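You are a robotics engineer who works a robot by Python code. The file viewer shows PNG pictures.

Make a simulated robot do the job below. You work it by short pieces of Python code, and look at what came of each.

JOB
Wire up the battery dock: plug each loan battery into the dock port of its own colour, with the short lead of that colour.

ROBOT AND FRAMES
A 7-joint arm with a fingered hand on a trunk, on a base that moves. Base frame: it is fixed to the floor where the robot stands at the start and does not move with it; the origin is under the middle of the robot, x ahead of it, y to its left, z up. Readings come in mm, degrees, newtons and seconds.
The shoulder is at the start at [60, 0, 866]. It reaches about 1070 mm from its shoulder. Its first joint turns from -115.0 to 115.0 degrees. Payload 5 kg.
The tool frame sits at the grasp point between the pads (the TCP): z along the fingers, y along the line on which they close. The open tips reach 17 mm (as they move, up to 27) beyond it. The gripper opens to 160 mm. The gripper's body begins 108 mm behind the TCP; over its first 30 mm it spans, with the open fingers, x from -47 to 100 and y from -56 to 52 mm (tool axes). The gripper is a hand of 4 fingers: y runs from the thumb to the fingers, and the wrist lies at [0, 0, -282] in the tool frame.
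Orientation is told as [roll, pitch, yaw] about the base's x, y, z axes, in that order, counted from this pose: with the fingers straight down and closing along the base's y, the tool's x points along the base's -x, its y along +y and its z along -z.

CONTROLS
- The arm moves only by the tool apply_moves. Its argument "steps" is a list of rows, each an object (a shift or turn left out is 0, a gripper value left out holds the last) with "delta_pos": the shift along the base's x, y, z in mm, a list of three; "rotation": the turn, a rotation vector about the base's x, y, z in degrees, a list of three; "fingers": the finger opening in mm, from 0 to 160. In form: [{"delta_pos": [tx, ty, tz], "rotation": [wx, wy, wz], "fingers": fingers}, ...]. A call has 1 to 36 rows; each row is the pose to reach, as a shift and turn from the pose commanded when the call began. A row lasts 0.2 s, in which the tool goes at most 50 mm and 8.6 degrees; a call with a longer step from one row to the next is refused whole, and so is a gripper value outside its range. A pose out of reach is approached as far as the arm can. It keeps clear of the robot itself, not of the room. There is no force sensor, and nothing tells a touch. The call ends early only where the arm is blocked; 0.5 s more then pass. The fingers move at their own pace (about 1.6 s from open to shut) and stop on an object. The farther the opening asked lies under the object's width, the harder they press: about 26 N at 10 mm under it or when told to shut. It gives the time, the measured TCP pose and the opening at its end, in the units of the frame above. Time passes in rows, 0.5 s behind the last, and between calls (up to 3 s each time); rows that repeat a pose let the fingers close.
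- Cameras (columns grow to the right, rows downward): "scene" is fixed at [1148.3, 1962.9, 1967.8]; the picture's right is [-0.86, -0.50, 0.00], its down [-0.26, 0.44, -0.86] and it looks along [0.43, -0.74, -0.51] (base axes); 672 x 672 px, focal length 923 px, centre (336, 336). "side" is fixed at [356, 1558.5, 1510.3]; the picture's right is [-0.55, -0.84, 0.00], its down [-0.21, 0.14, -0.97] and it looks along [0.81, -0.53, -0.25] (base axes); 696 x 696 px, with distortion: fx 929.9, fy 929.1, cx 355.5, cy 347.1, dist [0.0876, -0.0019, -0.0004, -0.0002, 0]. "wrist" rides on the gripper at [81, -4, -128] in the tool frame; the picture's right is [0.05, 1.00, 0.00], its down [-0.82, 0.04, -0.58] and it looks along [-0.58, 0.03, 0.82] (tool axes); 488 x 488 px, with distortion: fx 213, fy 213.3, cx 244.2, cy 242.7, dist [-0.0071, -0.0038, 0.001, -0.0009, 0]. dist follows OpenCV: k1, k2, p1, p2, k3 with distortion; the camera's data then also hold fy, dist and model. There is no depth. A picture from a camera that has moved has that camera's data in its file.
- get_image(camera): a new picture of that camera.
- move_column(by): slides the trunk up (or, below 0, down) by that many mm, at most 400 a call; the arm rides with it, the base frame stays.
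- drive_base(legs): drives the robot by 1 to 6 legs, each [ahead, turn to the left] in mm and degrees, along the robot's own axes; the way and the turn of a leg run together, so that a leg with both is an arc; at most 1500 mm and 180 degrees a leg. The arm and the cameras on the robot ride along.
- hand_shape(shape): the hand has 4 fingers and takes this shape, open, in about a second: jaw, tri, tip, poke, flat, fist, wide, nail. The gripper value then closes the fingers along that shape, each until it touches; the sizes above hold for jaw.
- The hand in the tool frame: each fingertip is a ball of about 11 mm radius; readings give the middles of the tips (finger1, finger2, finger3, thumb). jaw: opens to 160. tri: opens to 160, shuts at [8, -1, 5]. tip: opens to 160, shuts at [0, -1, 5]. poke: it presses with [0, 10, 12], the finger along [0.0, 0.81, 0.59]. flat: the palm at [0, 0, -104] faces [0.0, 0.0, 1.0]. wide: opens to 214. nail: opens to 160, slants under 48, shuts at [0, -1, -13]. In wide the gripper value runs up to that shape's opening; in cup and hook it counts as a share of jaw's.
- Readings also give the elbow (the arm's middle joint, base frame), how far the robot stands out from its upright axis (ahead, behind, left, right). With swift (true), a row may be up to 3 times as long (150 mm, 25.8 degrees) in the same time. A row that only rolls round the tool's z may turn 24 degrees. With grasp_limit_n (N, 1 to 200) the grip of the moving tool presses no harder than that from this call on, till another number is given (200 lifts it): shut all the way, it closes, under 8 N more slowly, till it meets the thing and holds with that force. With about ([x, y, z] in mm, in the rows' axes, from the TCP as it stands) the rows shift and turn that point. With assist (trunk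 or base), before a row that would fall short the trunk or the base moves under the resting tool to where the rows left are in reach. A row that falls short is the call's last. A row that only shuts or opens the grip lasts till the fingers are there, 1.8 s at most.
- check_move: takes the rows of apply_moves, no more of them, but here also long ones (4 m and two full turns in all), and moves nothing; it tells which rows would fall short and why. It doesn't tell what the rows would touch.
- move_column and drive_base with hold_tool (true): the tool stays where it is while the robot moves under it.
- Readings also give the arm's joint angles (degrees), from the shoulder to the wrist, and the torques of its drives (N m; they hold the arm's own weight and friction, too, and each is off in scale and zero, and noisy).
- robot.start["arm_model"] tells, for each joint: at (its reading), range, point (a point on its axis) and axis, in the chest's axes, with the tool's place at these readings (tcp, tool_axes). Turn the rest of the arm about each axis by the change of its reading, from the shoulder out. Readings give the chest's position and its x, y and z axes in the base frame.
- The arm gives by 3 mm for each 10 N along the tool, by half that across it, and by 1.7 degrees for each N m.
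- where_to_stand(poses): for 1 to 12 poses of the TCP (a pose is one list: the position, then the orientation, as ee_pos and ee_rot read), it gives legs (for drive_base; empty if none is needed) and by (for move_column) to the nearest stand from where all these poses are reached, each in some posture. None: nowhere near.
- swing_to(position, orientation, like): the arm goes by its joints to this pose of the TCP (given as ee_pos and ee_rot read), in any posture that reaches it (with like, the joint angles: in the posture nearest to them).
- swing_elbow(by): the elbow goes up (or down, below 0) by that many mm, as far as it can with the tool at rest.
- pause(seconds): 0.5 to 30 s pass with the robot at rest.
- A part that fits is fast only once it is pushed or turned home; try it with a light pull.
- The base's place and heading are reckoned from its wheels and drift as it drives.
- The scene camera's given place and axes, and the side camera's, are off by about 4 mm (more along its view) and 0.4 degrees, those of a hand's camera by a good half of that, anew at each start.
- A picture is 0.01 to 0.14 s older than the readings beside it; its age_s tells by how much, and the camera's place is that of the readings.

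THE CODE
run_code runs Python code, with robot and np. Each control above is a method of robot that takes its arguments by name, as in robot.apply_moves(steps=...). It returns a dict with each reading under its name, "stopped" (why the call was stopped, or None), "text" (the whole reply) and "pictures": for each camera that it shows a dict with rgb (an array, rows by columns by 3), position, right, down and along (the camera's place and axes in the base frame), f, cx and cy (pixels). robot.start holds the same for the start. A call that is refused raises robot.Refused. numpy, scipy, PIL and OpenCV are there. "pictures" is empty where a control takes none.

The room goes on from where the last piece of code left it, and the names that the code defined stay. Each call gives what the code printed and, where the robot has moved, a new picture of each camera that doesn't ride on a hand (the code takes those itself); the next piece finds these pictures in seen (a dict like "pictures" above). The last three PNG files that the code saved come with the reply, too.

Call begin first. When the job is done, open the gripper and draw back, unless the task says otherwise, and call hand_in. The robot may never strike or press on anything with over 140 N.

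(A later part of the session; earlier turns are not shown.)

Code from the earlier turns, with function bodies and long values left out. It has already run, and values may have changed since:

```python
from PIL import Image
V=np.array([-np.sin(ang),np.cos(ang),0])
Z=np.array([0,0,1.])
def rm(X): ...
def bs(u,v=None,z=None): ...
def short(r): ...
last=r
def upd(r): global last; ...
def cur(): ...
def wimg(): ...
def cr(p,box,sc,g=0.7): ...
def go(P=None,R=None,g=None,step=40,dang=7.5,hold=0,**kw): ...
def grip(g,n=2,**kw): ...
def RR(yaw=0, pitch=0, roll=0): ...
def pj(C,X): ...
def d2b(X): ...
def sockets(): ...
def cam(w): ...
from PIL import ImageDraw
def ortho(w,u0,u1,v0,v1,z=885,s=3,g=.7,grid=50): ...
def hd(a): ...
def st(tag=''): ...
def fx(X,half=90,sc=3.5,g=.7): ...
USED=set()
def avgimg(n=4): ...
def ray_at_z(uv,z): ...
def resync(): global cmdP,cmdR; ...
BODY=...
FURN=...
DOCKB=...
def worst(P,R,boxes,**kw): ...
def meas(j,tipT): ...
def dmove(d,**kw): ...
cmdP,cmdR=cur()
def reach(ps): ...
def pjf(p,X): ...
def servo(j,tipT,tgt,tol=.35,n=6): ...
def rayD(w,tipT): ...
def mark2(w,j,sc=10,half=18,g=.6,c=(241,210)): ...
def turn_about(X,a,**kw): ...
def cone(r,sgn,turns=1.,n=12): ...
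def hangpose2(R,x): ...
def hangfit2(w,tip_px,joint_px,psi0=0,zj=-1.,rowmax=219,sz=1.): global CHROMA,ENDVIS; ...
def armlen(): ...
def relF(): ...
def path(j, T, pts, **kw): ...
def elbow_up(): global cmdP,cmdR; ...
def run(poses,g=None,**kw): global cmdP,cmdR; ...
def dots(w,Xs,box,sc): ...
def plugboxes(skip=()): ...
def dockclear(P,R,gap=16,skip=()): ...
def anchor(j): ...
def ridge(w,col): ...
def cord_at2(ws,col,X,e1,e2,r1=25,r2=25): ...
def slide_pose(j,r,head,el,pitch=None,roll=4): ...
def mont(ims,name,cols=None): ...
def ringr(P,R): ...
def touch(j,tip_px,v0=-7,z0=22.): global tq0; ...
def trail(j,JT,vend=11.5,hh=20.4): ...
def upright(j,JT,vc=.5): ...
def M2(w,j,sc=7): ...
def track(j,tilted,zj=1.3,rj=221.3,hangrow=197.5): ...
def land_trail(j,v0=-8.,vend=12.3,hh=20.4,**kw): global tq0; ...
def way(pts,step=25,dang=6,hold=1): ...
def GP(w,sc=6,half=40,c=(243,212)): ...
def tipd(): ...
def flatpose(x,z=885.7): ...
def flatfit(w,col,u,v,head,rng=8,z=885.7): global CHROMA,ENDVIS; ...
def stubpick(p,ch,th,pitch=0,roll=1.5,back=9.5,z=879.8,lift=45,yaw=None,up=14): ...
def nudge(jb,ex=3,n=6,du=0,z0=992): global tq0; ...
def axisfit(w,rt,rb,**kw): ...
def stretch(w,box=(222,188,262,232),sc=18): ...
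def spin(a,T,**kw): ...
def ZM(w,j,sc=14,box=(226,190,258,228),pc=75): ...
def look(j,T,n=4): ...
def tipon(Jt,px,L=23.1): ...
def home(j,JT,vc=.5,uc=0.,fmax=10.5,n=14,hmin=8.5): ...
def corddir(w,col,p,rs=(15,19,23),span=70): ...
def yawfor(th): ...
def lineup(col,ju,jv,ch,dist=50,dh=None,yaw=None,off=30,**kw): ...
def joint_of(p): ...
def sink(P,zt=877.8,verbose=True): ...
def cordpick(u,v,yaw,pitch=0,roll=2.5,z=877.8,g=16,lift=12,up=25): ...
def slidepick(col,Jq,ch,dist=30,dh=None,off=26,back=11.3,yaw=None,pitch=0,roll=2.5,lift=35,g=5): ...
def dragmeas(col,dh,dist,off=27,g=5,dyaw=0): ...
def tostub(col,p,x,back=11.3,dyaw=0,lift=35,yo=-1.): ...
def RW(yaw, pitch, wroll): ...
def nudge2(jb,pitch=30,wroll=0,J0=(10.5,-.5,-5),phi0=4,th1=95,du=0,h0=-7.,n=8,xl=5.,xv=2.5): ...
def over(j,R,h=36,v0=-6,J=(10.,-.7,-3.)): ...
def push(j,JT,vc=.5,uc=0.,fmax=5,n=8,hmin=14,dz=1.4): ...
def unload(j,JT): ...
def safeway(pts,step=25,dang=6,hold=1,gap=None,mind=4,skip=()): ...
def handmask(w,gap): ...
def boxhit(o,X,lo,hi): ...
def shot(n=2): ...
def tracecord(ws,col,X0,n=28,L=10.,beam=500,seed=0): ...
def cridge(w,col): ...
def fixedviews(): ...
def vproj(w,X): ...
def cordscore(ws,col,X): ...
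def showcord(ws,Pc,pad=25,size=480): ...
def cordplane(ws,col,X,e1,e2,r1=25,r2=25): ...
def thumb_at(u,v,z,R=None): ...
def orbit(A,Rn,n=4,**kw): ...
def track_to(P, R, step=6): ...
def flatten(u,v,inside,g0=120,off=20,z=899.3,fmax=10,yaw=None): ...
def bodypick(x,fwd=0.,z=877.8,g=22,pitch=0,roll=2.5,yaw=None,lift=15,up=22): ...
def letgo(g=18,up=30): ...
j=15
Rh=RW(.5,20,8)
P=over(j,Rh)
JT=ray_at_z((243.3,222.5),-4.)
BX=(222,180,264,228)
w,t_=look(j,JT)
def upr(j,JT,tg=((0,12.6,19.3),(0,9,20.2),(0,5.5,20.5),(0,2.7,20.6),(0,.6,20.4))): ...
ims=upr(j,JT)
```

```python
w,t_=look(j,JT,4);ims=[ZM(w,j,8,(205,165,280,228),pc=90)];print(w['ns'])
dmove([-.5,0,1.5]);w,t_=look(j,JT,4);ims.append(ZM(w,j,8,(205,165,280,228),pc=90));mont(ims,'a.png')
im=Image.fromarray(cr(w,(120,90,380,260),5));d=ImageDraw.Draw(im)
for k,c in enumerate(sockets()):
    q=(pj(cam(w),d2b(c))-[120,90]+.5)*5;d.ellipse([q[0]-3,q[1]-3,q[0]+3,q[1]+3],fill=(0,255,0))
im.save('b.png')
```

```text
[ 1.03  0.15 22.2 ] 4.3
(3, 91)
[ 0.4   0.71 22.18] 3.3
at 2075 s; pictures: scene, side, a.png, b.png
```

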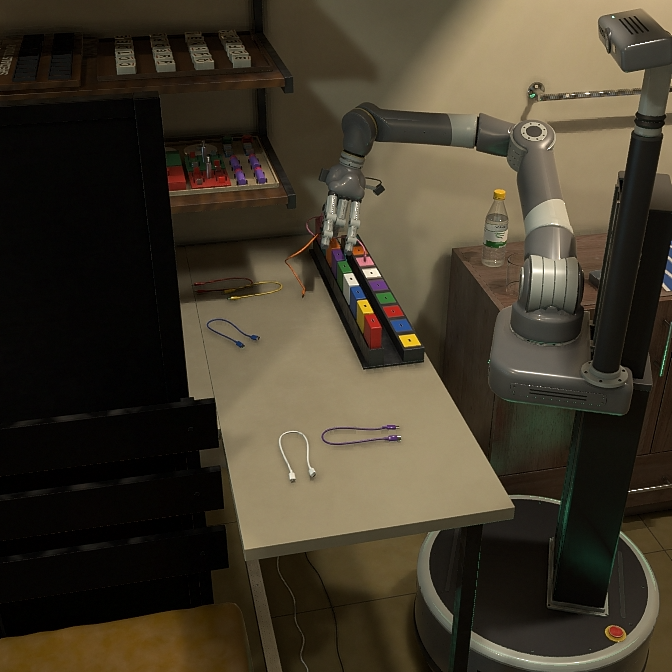

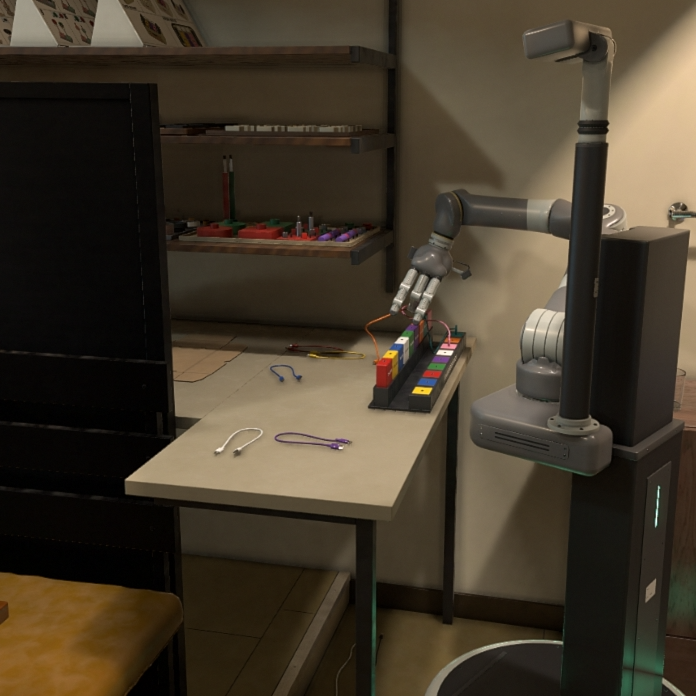

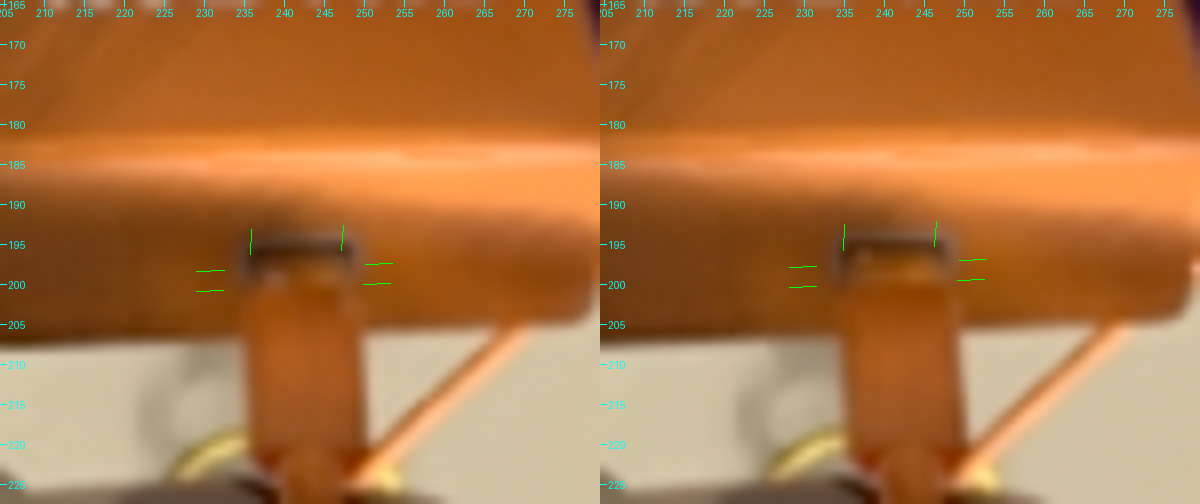

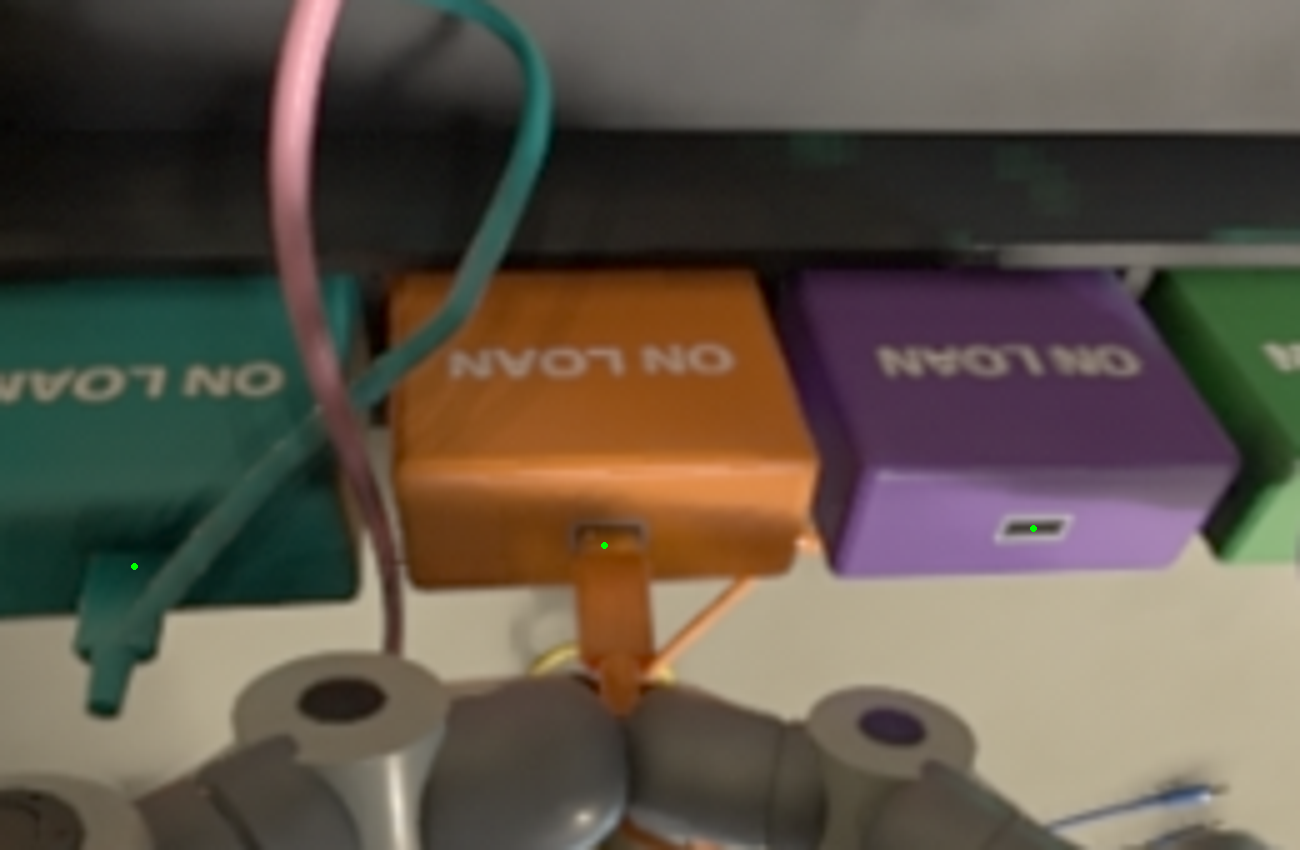

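```python
ims=[]
for k in range(2):
    e=np.array([-.3,-1.6,0])-t_;dmove([e[0]*.6,e[1]*.75,0]);w,t_=look(j,JT,2);ims.append(ZM(w,j,7,(224,186,260,234)))
ims+=push(j,JT,vc=-1.5,uc=-.3,fmax=6,n=5);mont(ims,'a.png')
```

```text
[-0.97 -1.88 22.85] 3.5
[-0.83 -1.88 22.85] 3.4
[-0.44 -0.53 22.35] 3.5
[ 0.7  -1.57 21.6 ] 5.6
[ 0.32 -1.13 20.73] 6.6
at 2078 s; pictures: scene, side, a.png
```

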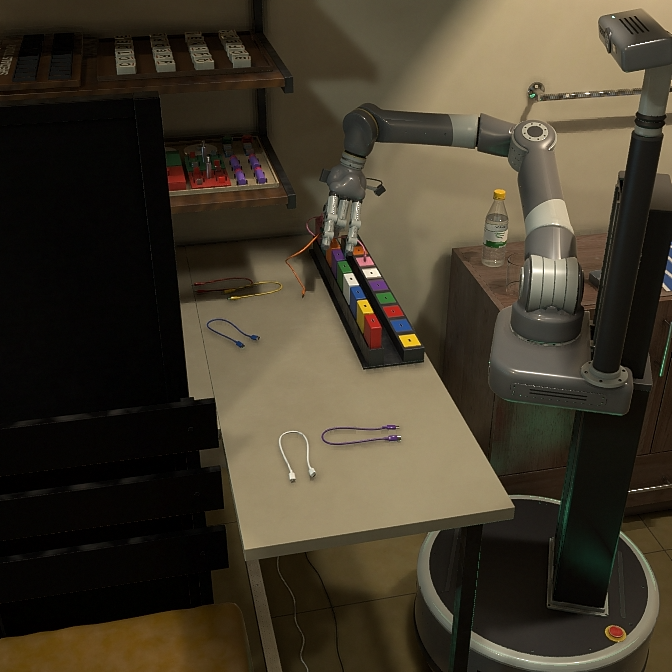

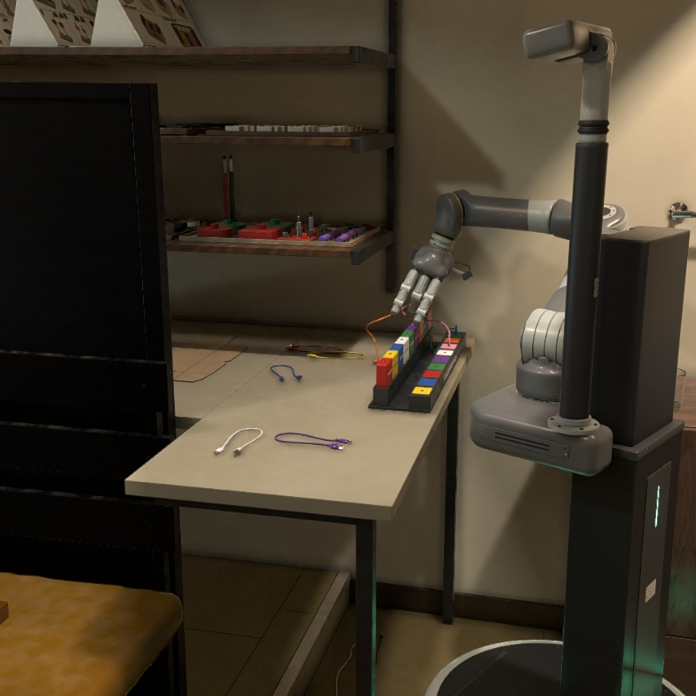

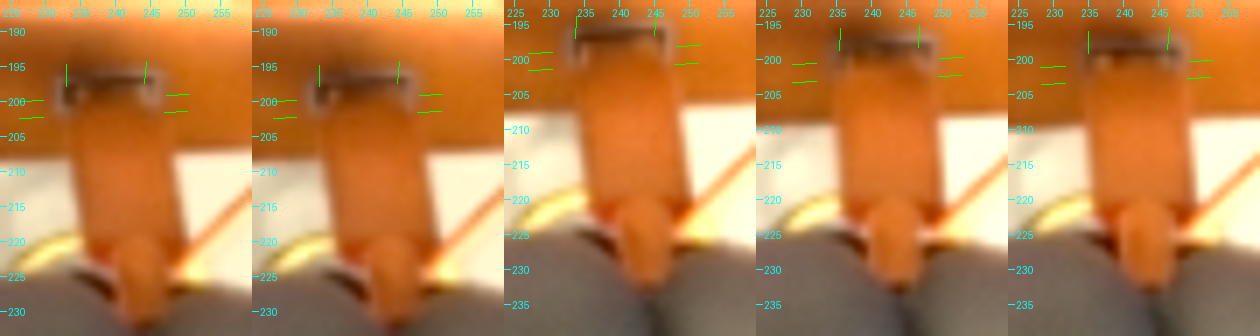

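```python
ims=push(j,JT,vc=-1.3,uc=-.3,fmax=8.8,hmin=13,n=7);mont(ims,'a.png')
```

```text
[-0.34 -1.46 17.86] 4.8
[-0.23 -1.61 17.73] 5.0
[-0.77 -1.73 17.44] 5.5
[-0.3  -1.77 16.81] 7.6
[-0.04 -1.72 16.45] 9.9
at 2081 s; pictures: scene, side, a.png
```

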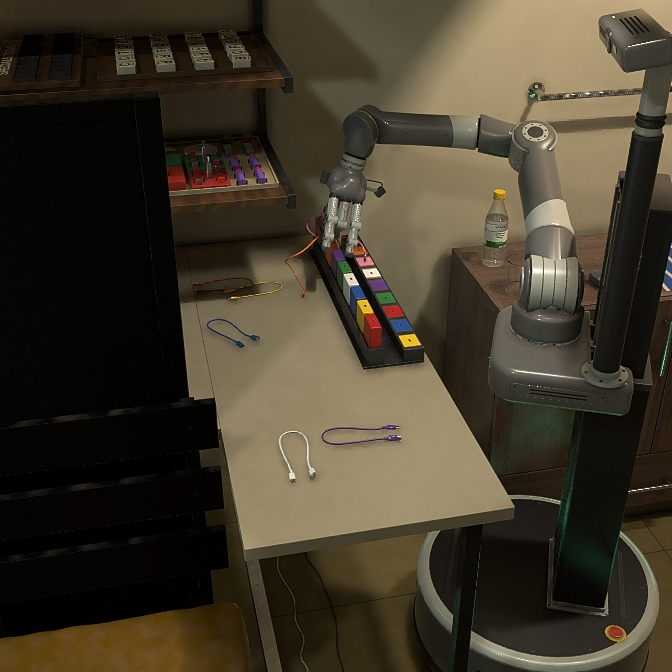

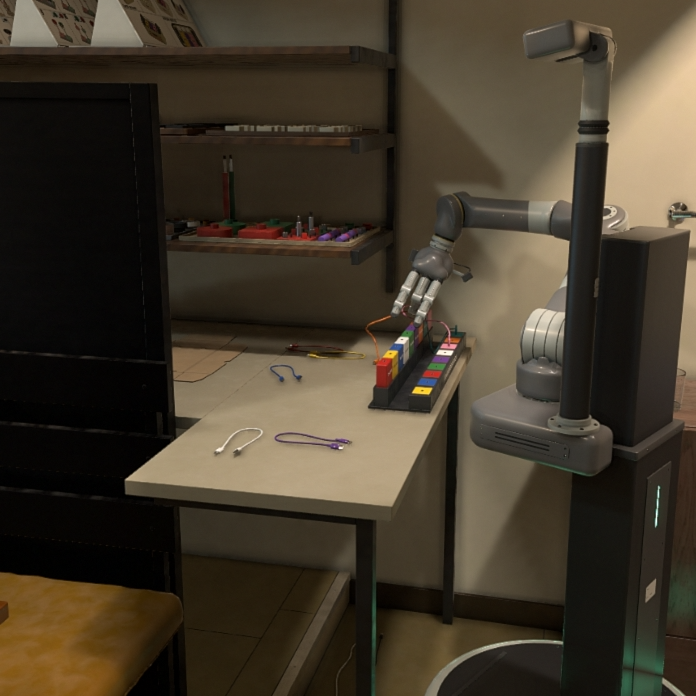

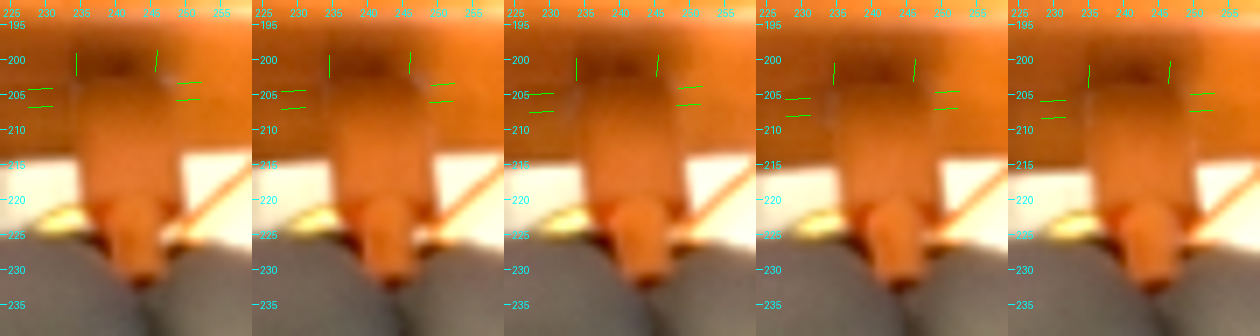

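```python
im=unload(j,JT);grip(18,4,grasp_limit_n=200);USED.add(j);resync();im2=GP(wimg(),6,40)
go(cmdP+V*3+Z*22,step=4,hold=1);im3=GP(wimg(),6,40);go(cmdP+Z*25+V*5,step=6,hold=3);w=shot(3);mont([im,im2,im3,GP(w,12,20,(241,185))],'a.png');mont(fx(bs(1270,1780,930),half=65,sc=6),'b.png')
```

```text
unloaded [-1.03 -1.55 18.05] 0.7
at 2089 s; pictures: scene, side, a.png, b.png
```

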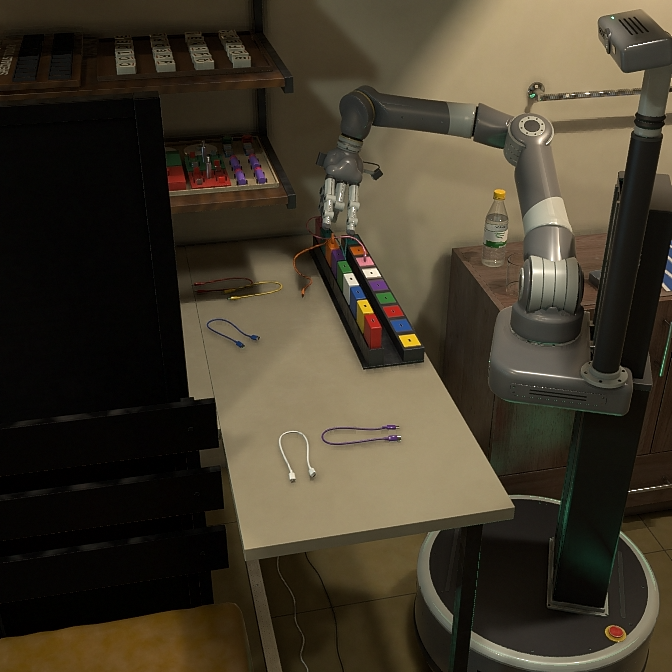

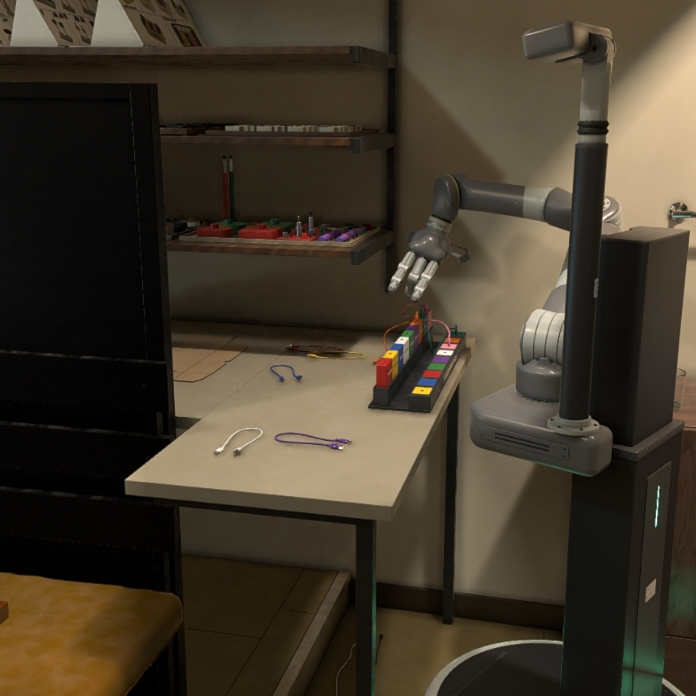

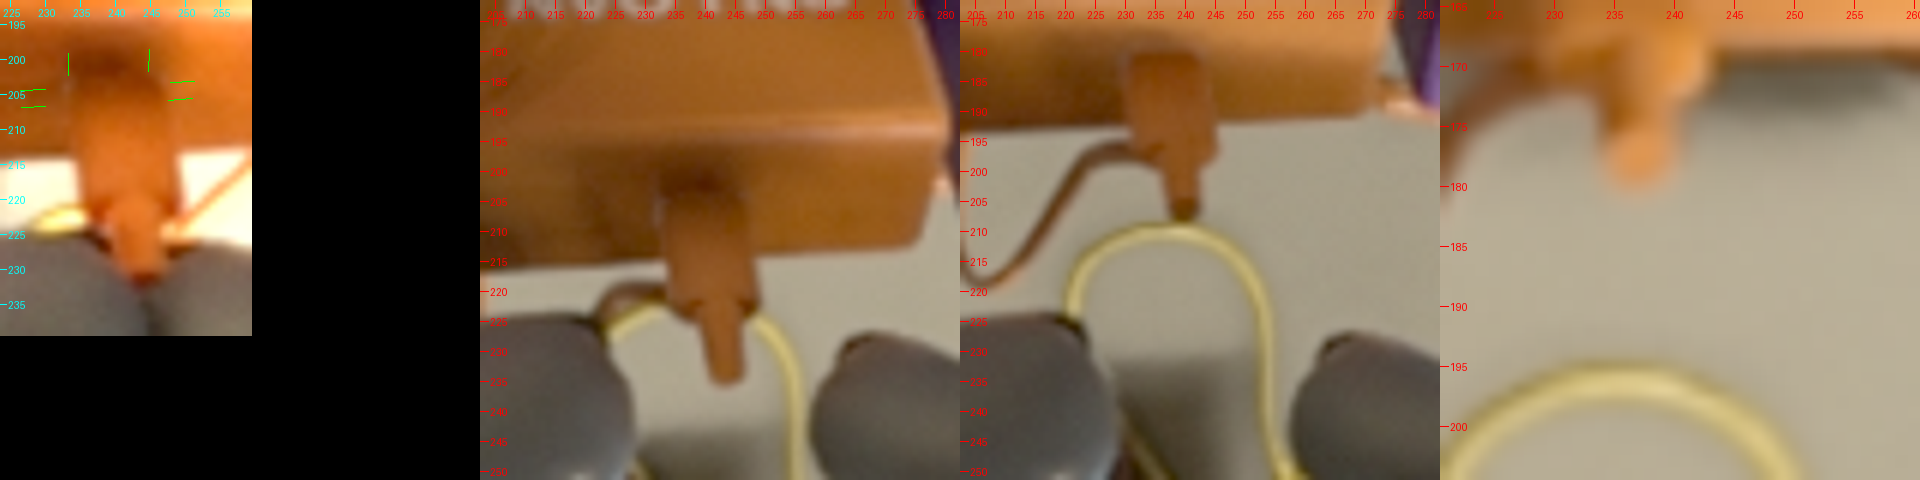

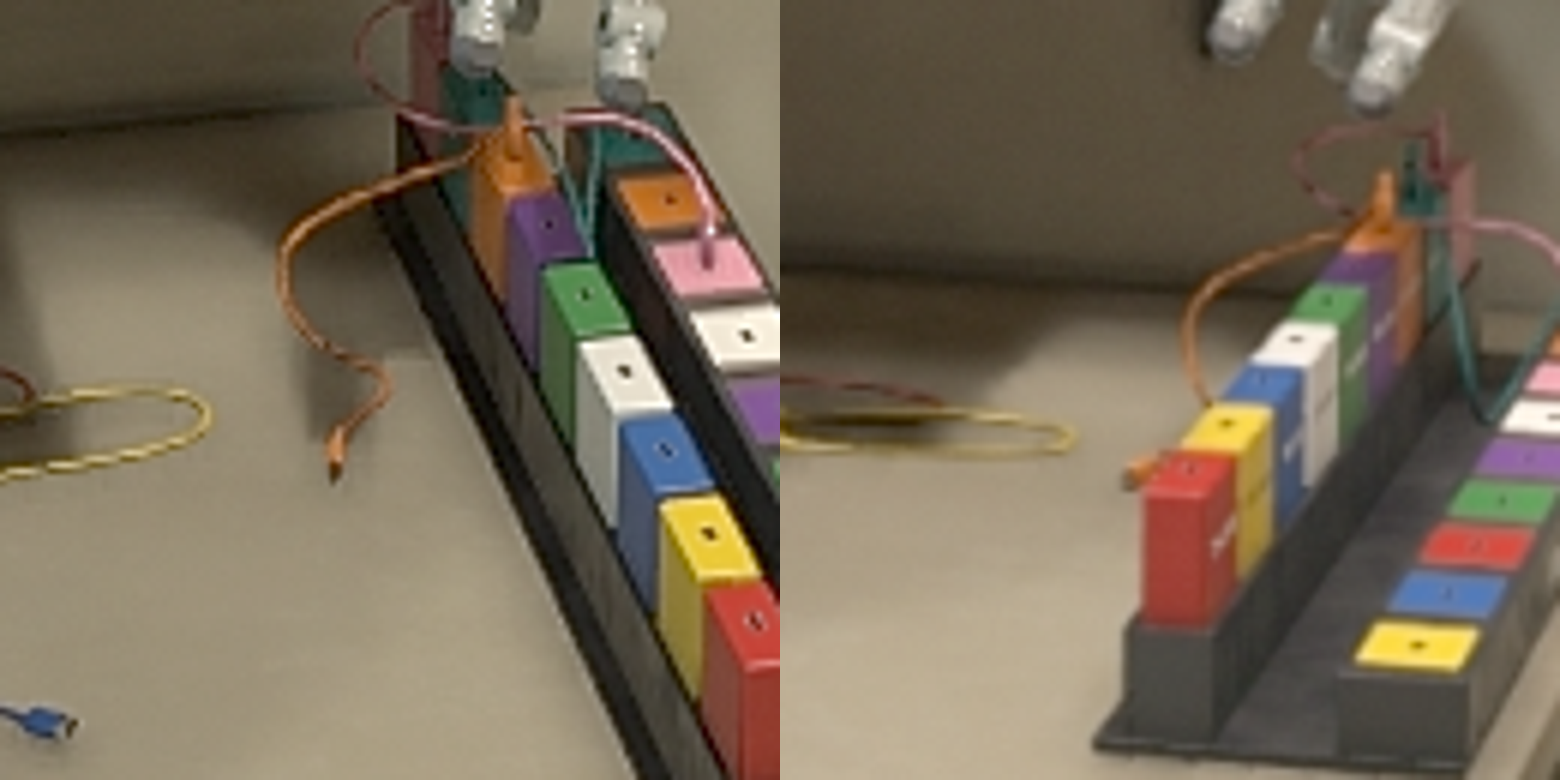

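```python
safeway([(bs(1262,1745,1040),RR(0,10,4))],step=15,hold=2,gap=40);grip(44,4);w=shot(3)
Image.fromarray(ortho(w,1200,1420,1735,1880,z=885,s=6,grid=10)).save('o.png');Image.fromarray(cr(w,(100,90,400,300),4)).save('w.png')
```

```text
min dock ('plug15', 41.4, [0, -38, -2]) [1340.34 1731.03 1043.19] furn ('shelf1', 31.5, [-52, 0, -137]) [1262. 1745. 1040.]
at 2092 s; pictures: scene, side, o.png, w.png
```

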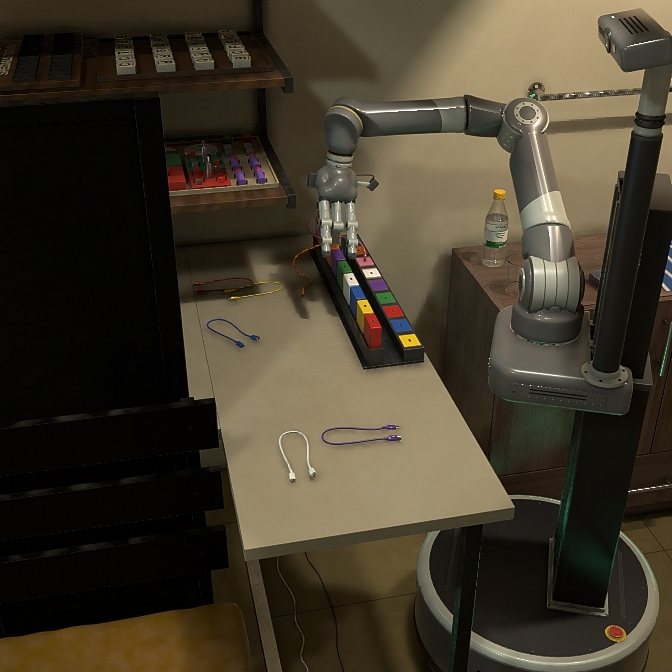

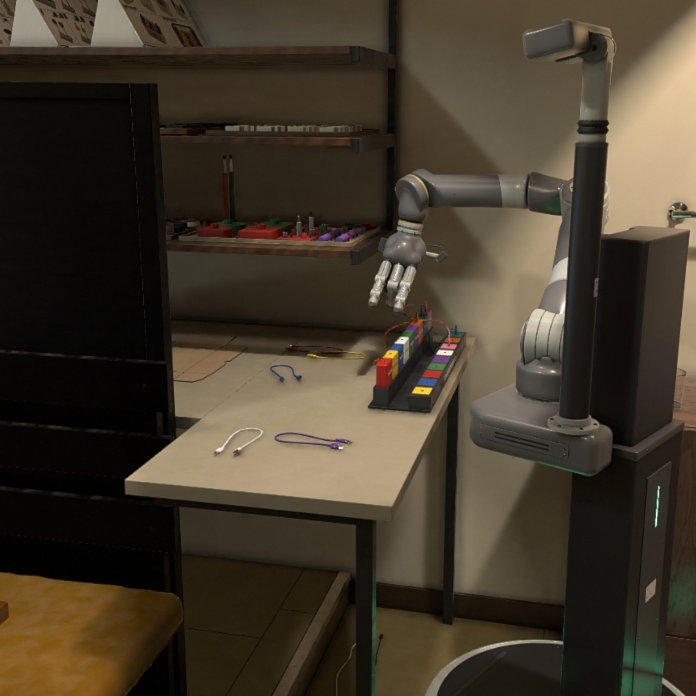

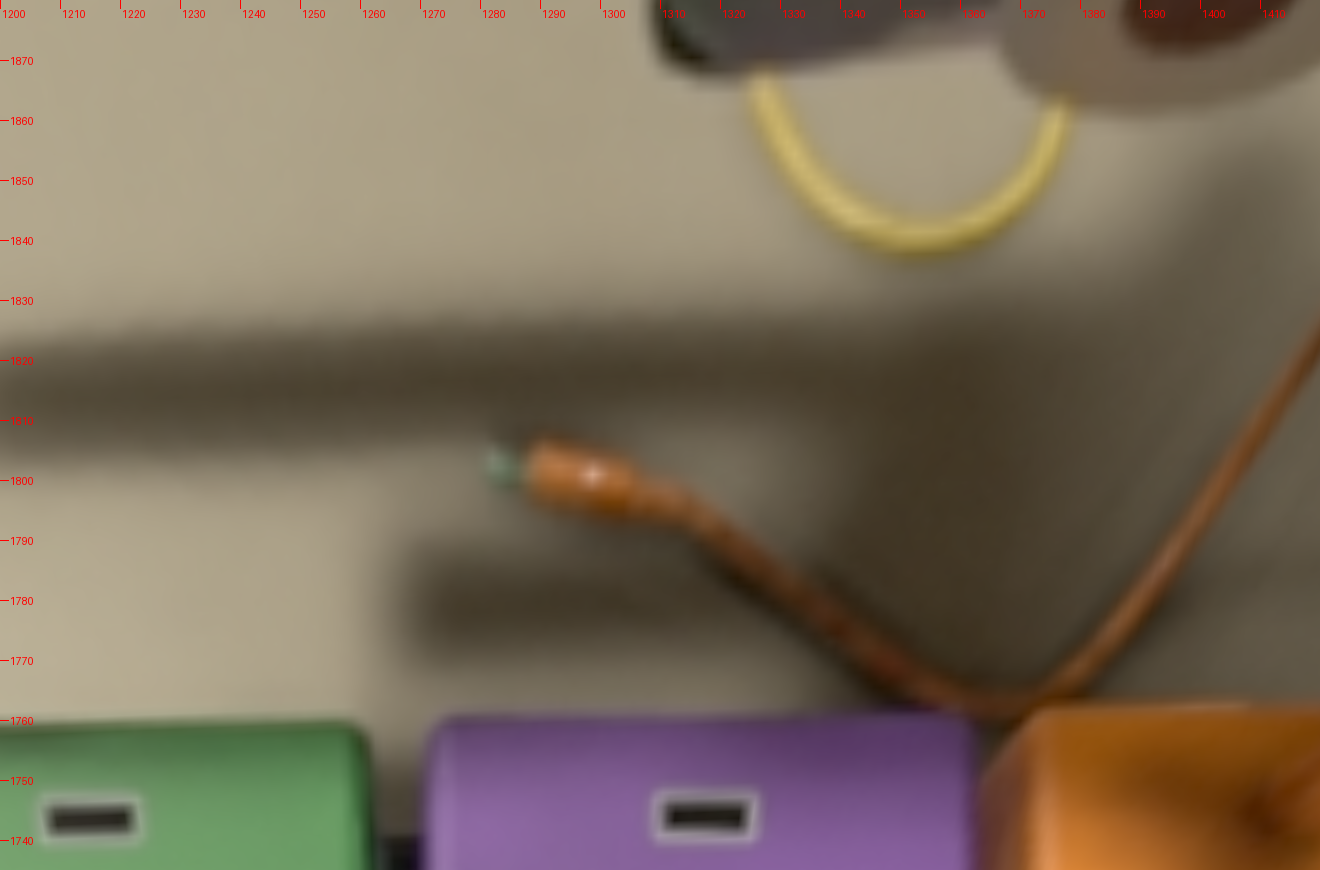

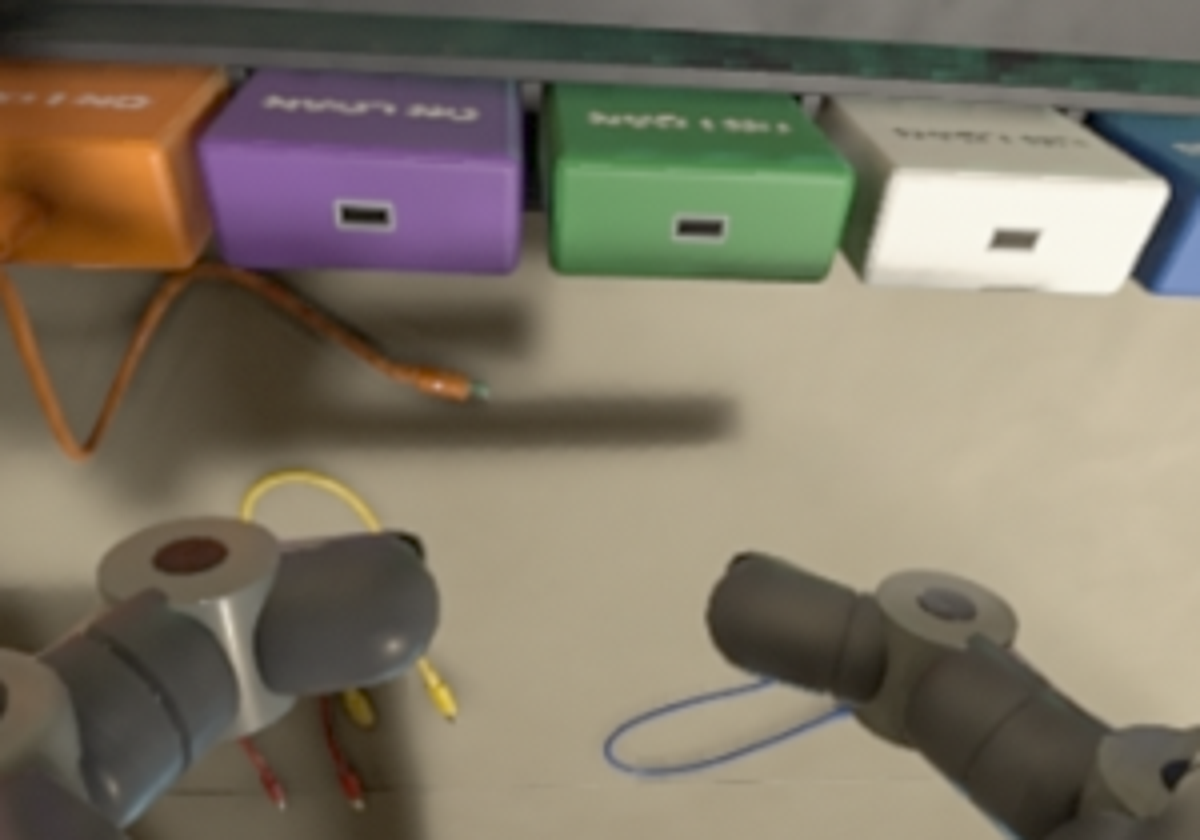

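```python
print(BODY)
def bestpose(P,yaws,pitches=range(0,36,5),rolls=range(2,18,2),gap=22,top=8):
    out=[];B_={k:v for k,v in {**DOCKB,**plugboxes()}.items() if not k.startswith('desk')}
    for y_ in yaws:
        for pi in pitches:
            for ro in rolls:
                R=RR(y_,pi,ro);idle=(P+R@np.array([30,122,-7.]))[2]-11-882.5
                d=min(worst(P,R,B_,gap=gap,shape='nail')[1],worst(P,R,B_,gap=2,shut=True,shape='nail')[1]);f=min(worst(P+Z*h,R,FURN,gap=gap)[1] for h in (0,25))
                out.append((min(d,f-8,idle*4+6),y_,pi,ro,d,f,round(idle,1)))
    out.sort(reverse=True);return out[:top]
for o in bestpose(bs(1296,1800.5,878.5),(-115,-100,-85),top=14):print(o)
```

```text
[[ -20.   -26.  -125.    32. ]
 [ -20.   -26.  -145.    32. ]
 [ -20.    26.  -125.    32. ]
 [ -20.    26.  -145.    32. ]
 [  20.   -26.  -125.    32. ]
 [  20.   -26.  -145.    32. ]
 [  20.    26.  -125.    32. ]
 [  20.    26.  -145.    32. ]
 [ -52.     0.  -137.    16. ]
 [  88.    -4.  -137.    20. ]
 [  62.    -2.  -138.    12. ]
 [   0.     0.  -175.    38. ]
 [   0.     0.  -195.    38. ]
 [   0.     0.  -215.    38. ]
 [   0.     0.  -235.    58. ]
 [   0.     0.  -262.5   58. ]
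 [   0.     0.  -290.    58. ]]
(0.4, -115, 30, 14, 0.4, 16.6, np.float64(1.4))
(-0.2, -115, 35, 16, -0.2, 37.4, np.float64(0.9))
(-1.0, -115, 30, 16, -1.0, 22.1, np.float64(4.9))
(-2.0, -115, 25, 16, -2.0, 9.4, np.float64(8.9))
(np.float64(-2.413459891110051), -115, 30, 12, 2.0, 11.7, np.float64(-2.1))
(np.float64(-3.8668620999942505), -115, 35, 14, 1.4, 33.0, np.float64(-2.5))
(-5.1, -115, 5, 14, -5.1, 5.3, np.float64(18.6))
(-5.3, -115, 25, 14, -0.6, 2.7, np.float64(5.2))
(-5.4, -115, 10, 16, -5.4, 5.2, np.float64(19.5))
(-5.4, -115, 0, 12, -5.4, 6.1, np.float64(17.2))
(-6.6, -115, 20, 16, -2.9, 1.4, np.float64(12.7))
(-6.8, -100, 25, 10, -6.8, 3.6, np.float64(-2.2))
(-7.8, -100, 30, 12, -7.8, 23.0, np.float64(-2.1))
(-8.1, -115, 15, 16, -3.9, -0.1, np.float64(16.2))
at 2092 s; pictures: none, as the robot has not moved
```

```python
for o in bestpose(bs(1296,1800.5,878.5),(-120,-128,-136),pitches=range(25,51,5),rolls=range(10,26,2),gap=20,top=16):print(o)
```

```text
(18.7, -136, 35, 18, 18.7, 32.7, np.float64(4.1))
(17.0, -136, 35, 20, 17.0, 37.6, np.float64(7.4))
(np.float64(16.87846708055804), -136, 40, 20, 18.2, 53.1, np.float64(2.7))
(16.4, -136, 40, 22, 16.4, 57.8, np.float64(5.7))
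(15.6, -136, 45, 24, 15.6, 77.8, np.float64(3.4))
(15.4, -136, 35, 22, 15.4, 42.6, np.float64(10.5))
(14.7, -136, 40, 24, 14.7, 62.5, np.float64(8.6))
(14.5, -136, 30, 20, 15.8, 22.5, np.float64(11.8))
(14.3, -136, 30, 22, 14.3, 27.6, np.float64(15.2))
(13.8, -136, 35, 24, 13.8, 47.5, np.float64(13.7))
(12.9, -136, 30, 24, 12.9, 33.1, np.float64(18.5))
(11.9, -136, 25, 24, 11.9, 21.1, np.float64(23.1))
(10.2, -128, 35, 18, 10.2, 36.3, np.float64(4.1))
(9.6, -128, 40, 20, 9.6, 57.1, np.float64(2.7))
(np.float64(9.403558078917285), -128, 35, 16, 11.9, 32.1, np.float64(0.9))
(np.float64(9.403558078917285), -136, 35, 16, 20.4, 27.8, np.float64(0.9))
at 2092 s; pictures: none, as the robot has not moved
```

```python
def bestpose_tip(X,yaws,pitches=range(0,46,5),rolls=range(0,14,2),gap=22,top=8):
    out=[];B_={k:v for k,v in {**DOCKB,**plugboxes()}.items() if not k.startswith('desk')}
    for y_ in yaws:
        for pi in pitches:
            for ro in rolls:
                R=RR(y_,pi,ro);P=X-R@np.array([0,-1,5.]);idle=(P+R@np.array([30,122,-3.]))[2]-11-882.5
                d=worst(P,R,B_,gap=gap,shape='tip')[1];f=min(worst(P+Z*h,R,FURN,gap=gap)[1] for h in (0,20))
                out.append((round(float(min(d,f-8,idle*2+6)),1),y_,pi,ro,d,f,round(float(idle),1)))
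    out.sort(reverse=True);return out[:top]
for ys in ((-110,),(-118,),(-126,),(-134,)):
    for o in bestpose_tip(bs(1296,1800.5,894.5),ys,top=3):print(o)
```

```text
(7.7, -110, 35, 6, 8.0, 17.1, 0.8)
(5.5, -110, 40, 8, 5.5, 38.9, 0.9)
(5.4, -110, 35, 8, 5.4, 19.7, 4.3)
(10.4, -118, 40, 10, 10.4, 38.2, 4.1)
(9.5, -118, 35, 10, 9.5, 19.7, 7.7)
(9.3, -118, 45, 12, 9.3, 59.7, 3.4)
(16.4, -126, 40, 12, 16.4, 36.6, 7.3)
(14.2, -126, 40, 10, 18.6, 32.5, 4.1)
(12.8, -126, 45, 12, 17.8, 54.2, 3.4)
(20.6, -134, 40, 12, 25.4, 29.4, 7.3)
(14.2, -134, 40, 10, 27.6, 24.5, 4.1)
(12.8, -134, 45, 12, 27.1, 46.1, 3.4)
at 2092 s; pictures: none, as the robot has not moved
```

```python
way([(bs(1150,1770,1030),RR(0,10,4)),(bs(1090,1850,1020),RR(-30,10,4))],step=20)
upd(robot.hand_shape(shape='tip'));grip(24,8,grasp_limit_n=200)
Rt=RR(-118,40,9);X=bs(1296,1800.5,894.5);Pt=X-Rt@np.array([0,-1,5.])
pts=[(bs(1090,1860,1010),RR(-118,20,6)),(bs(1190,1840,950),Rt),(Pt+Z*16+hd(152)*6,Rt)]
print(reach([(a,b) for a,b in pts])[1][:200])
way(pts,step=20,hold=2);w=avgimg(3);short(last)
mont([cr(w,(164,130,324,290),5),ortho(w,1260,1350,1760,1850,z=886,s=9,grid=10)],'a.png')
```

```text
every row is in reach
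fingertips at the last pose, as now bent (base frame): [[2305.0, 360.0, 921.0], [2223.0, 290.0, 912.0], [2317.0, 316.0, 959.0], [2178.0, 274.0, 908.0]]
{'stopped': None, 'clock': 2106.3, 'ee_pos': [2198.6, 285.4, 914.4], 'ee_rot': [9.1, -39.9, -75.2], 'finger_gap': 25.4, 'joint angles': [33.3, 41.6, 47.5, 102.0, -103.1, 88.1, 22.9], 'robot x, y, heading': [1536.9, 239.5, 18.1], 'elbow': [1871.1, 212.3, 1336.5], 'chest position': [1539.0, 238.8, 1064.4]}
at 2106 s; pictures: scene, side, a.png
```

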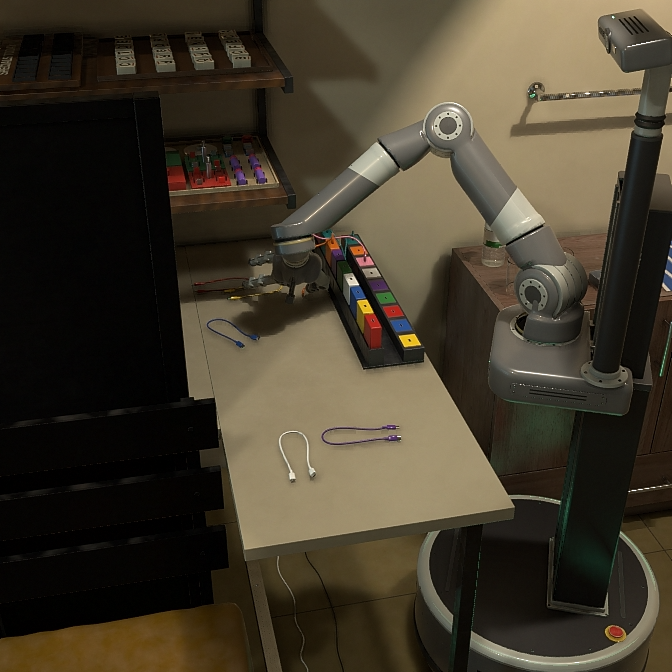

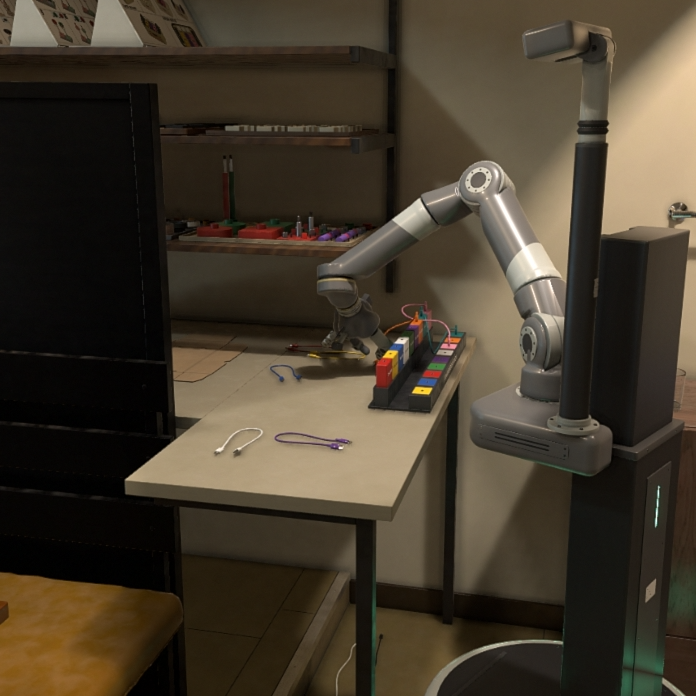

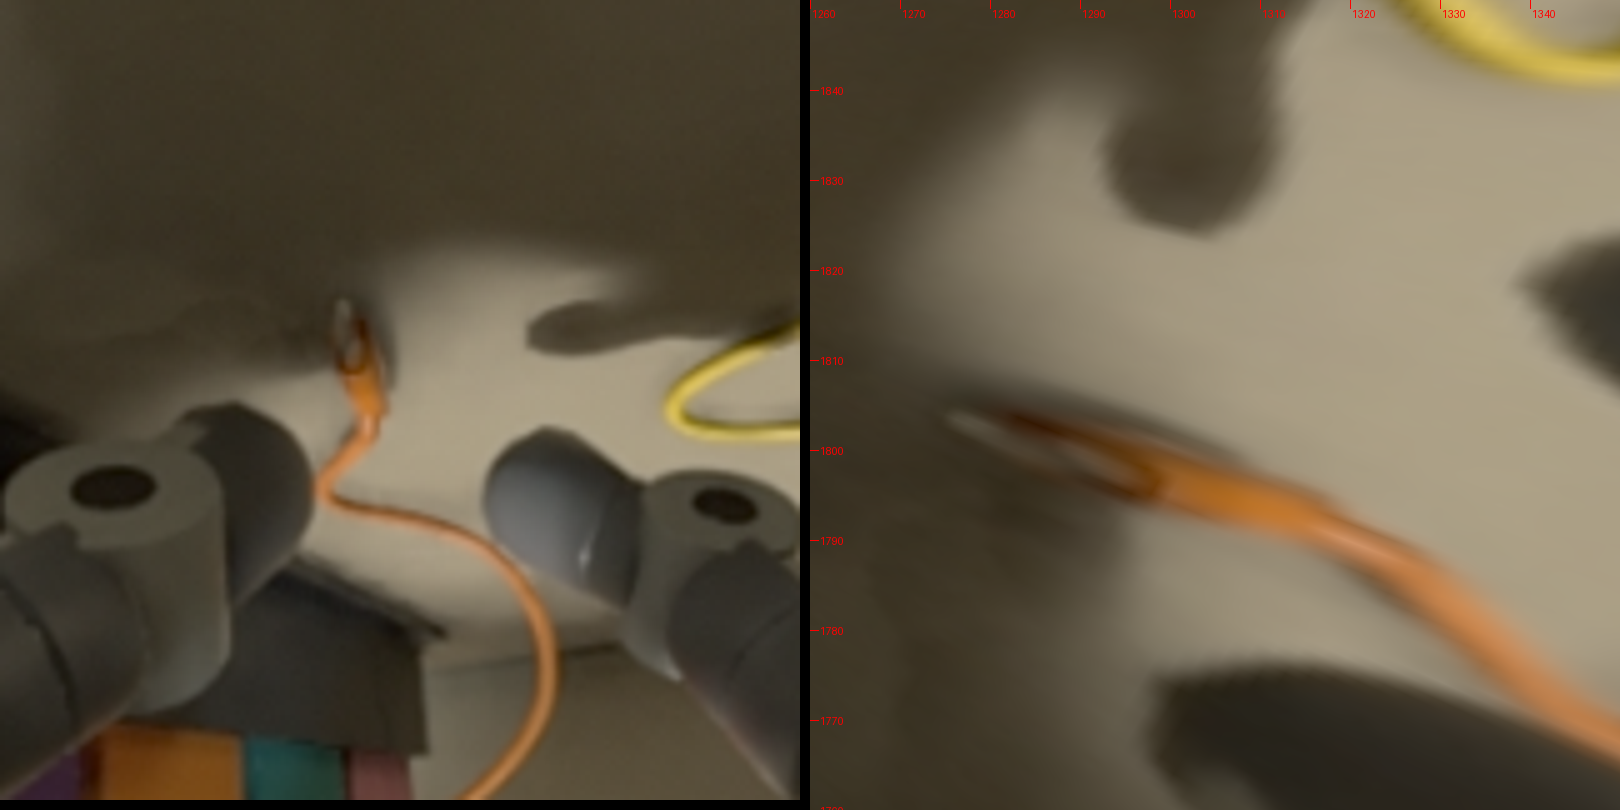

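```python
X=bs(1296.5,1798.5,894.3);Pt=X-Rt@np.array([0,-1,5.]);grip(18,2)
go(Pt+Z*5,step=4,hold=1);e=cur()[0]-cmdP;go(Pt-e*.6,step=3,hold=1);st();ims=[GP(wimg(),6,40,(243,225))]
grip(1,5,grasp_limit_n=6);st();ims.append(GP(wimg(),6,40,(243,225)))
go(cmdP+hd(170)*15+Z*2,step=4,hold=1);st();ims.append(GP(wimg(),6,40,(243,225)));mont(ims,'a.png')
```

```text
err [1.2  0.73 2.4 ] rot [-0.1  0.   0. ] gap 18.0 tips [[-0.8, 19.4, 6.3], [0.7, -19.6, 3.0]] idle -16.4 -9.8 tq [-0.14, -20.48, 5.73, -4.69, -0.28, 0.03, 0.27]
 err [-0.14  0.61  1.4 ] rot [-0.04 -0.21  0.04] gap 0.0 tips [[-0.1, 8.8, 6.8], [0.3, -12.7, 4.3]] idle -2.0 -4.9 tq [0.54, -21.89, 5.98, -4.97, -0.94, -0.08, 0.26]
 err [-0.59  0.42 -0.2 ] rot [-0.14 -0.01  0.08] gap 0.0 tips [[0.0, 8.5, 6.5], [0.0, -12.5, 3.5]] idle -1.9 -4.4 tq [0.24, -22.29, 6.09, -5.33, -1.14, 0.11, 0.17]
at 2113 s; pictures: scene, side, a.png
```

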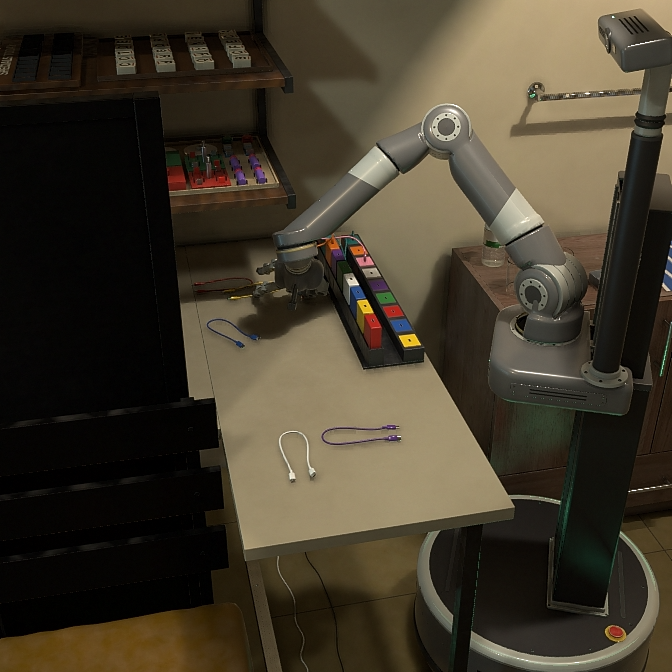

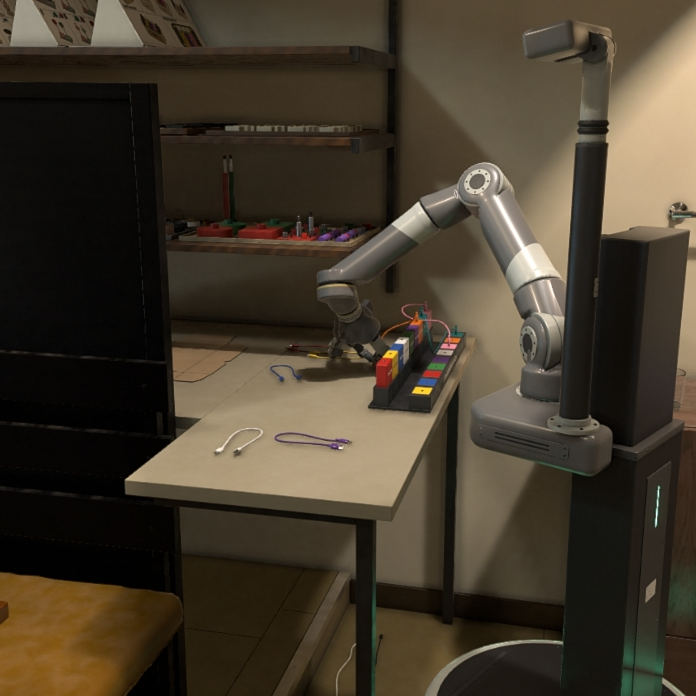

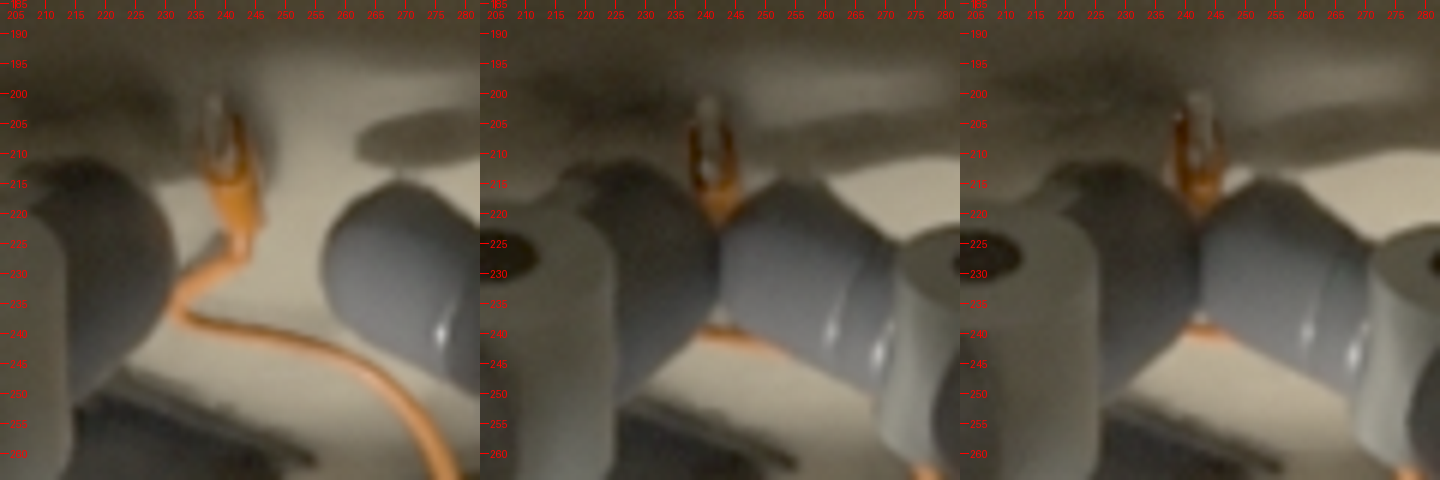

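```python
ims=[];go(cmdP-Z*1.,step=2)
for k in range(4):
    go(cmdP+hd(177)*30,step=6,hold=1);ims.append(GP(wimg(),6,40,(243,225)));print(rm(cur()[0]),last['joint torques'])
mont(ims,'a.png');mont(fx(bs(1270,1780,930),half=65,sc=6),'b.png')
```

```text
[1249.82 1803.75  901.2 ] [-0.41, -20.16, 5.89, -3.85, 0.02, 0.06, 0.22]
[1219.29 1806.73  902.9 ] [0.52, -20.71, 5.81, -4.19, -0.46, 0.08, 0.23]
[1188.12 1807.71  901.3 ] [-0.63, -19.14, 5.84, -4.26, -0.01, 0.03, 0.23]
[1160.37 1809.88  901.3 ] [-0.54, -18.62, 5.96, -4.13, 0.15, 0.07, 0.17]
at 2119 s; pictures: scene, side, a.png, b.png
```

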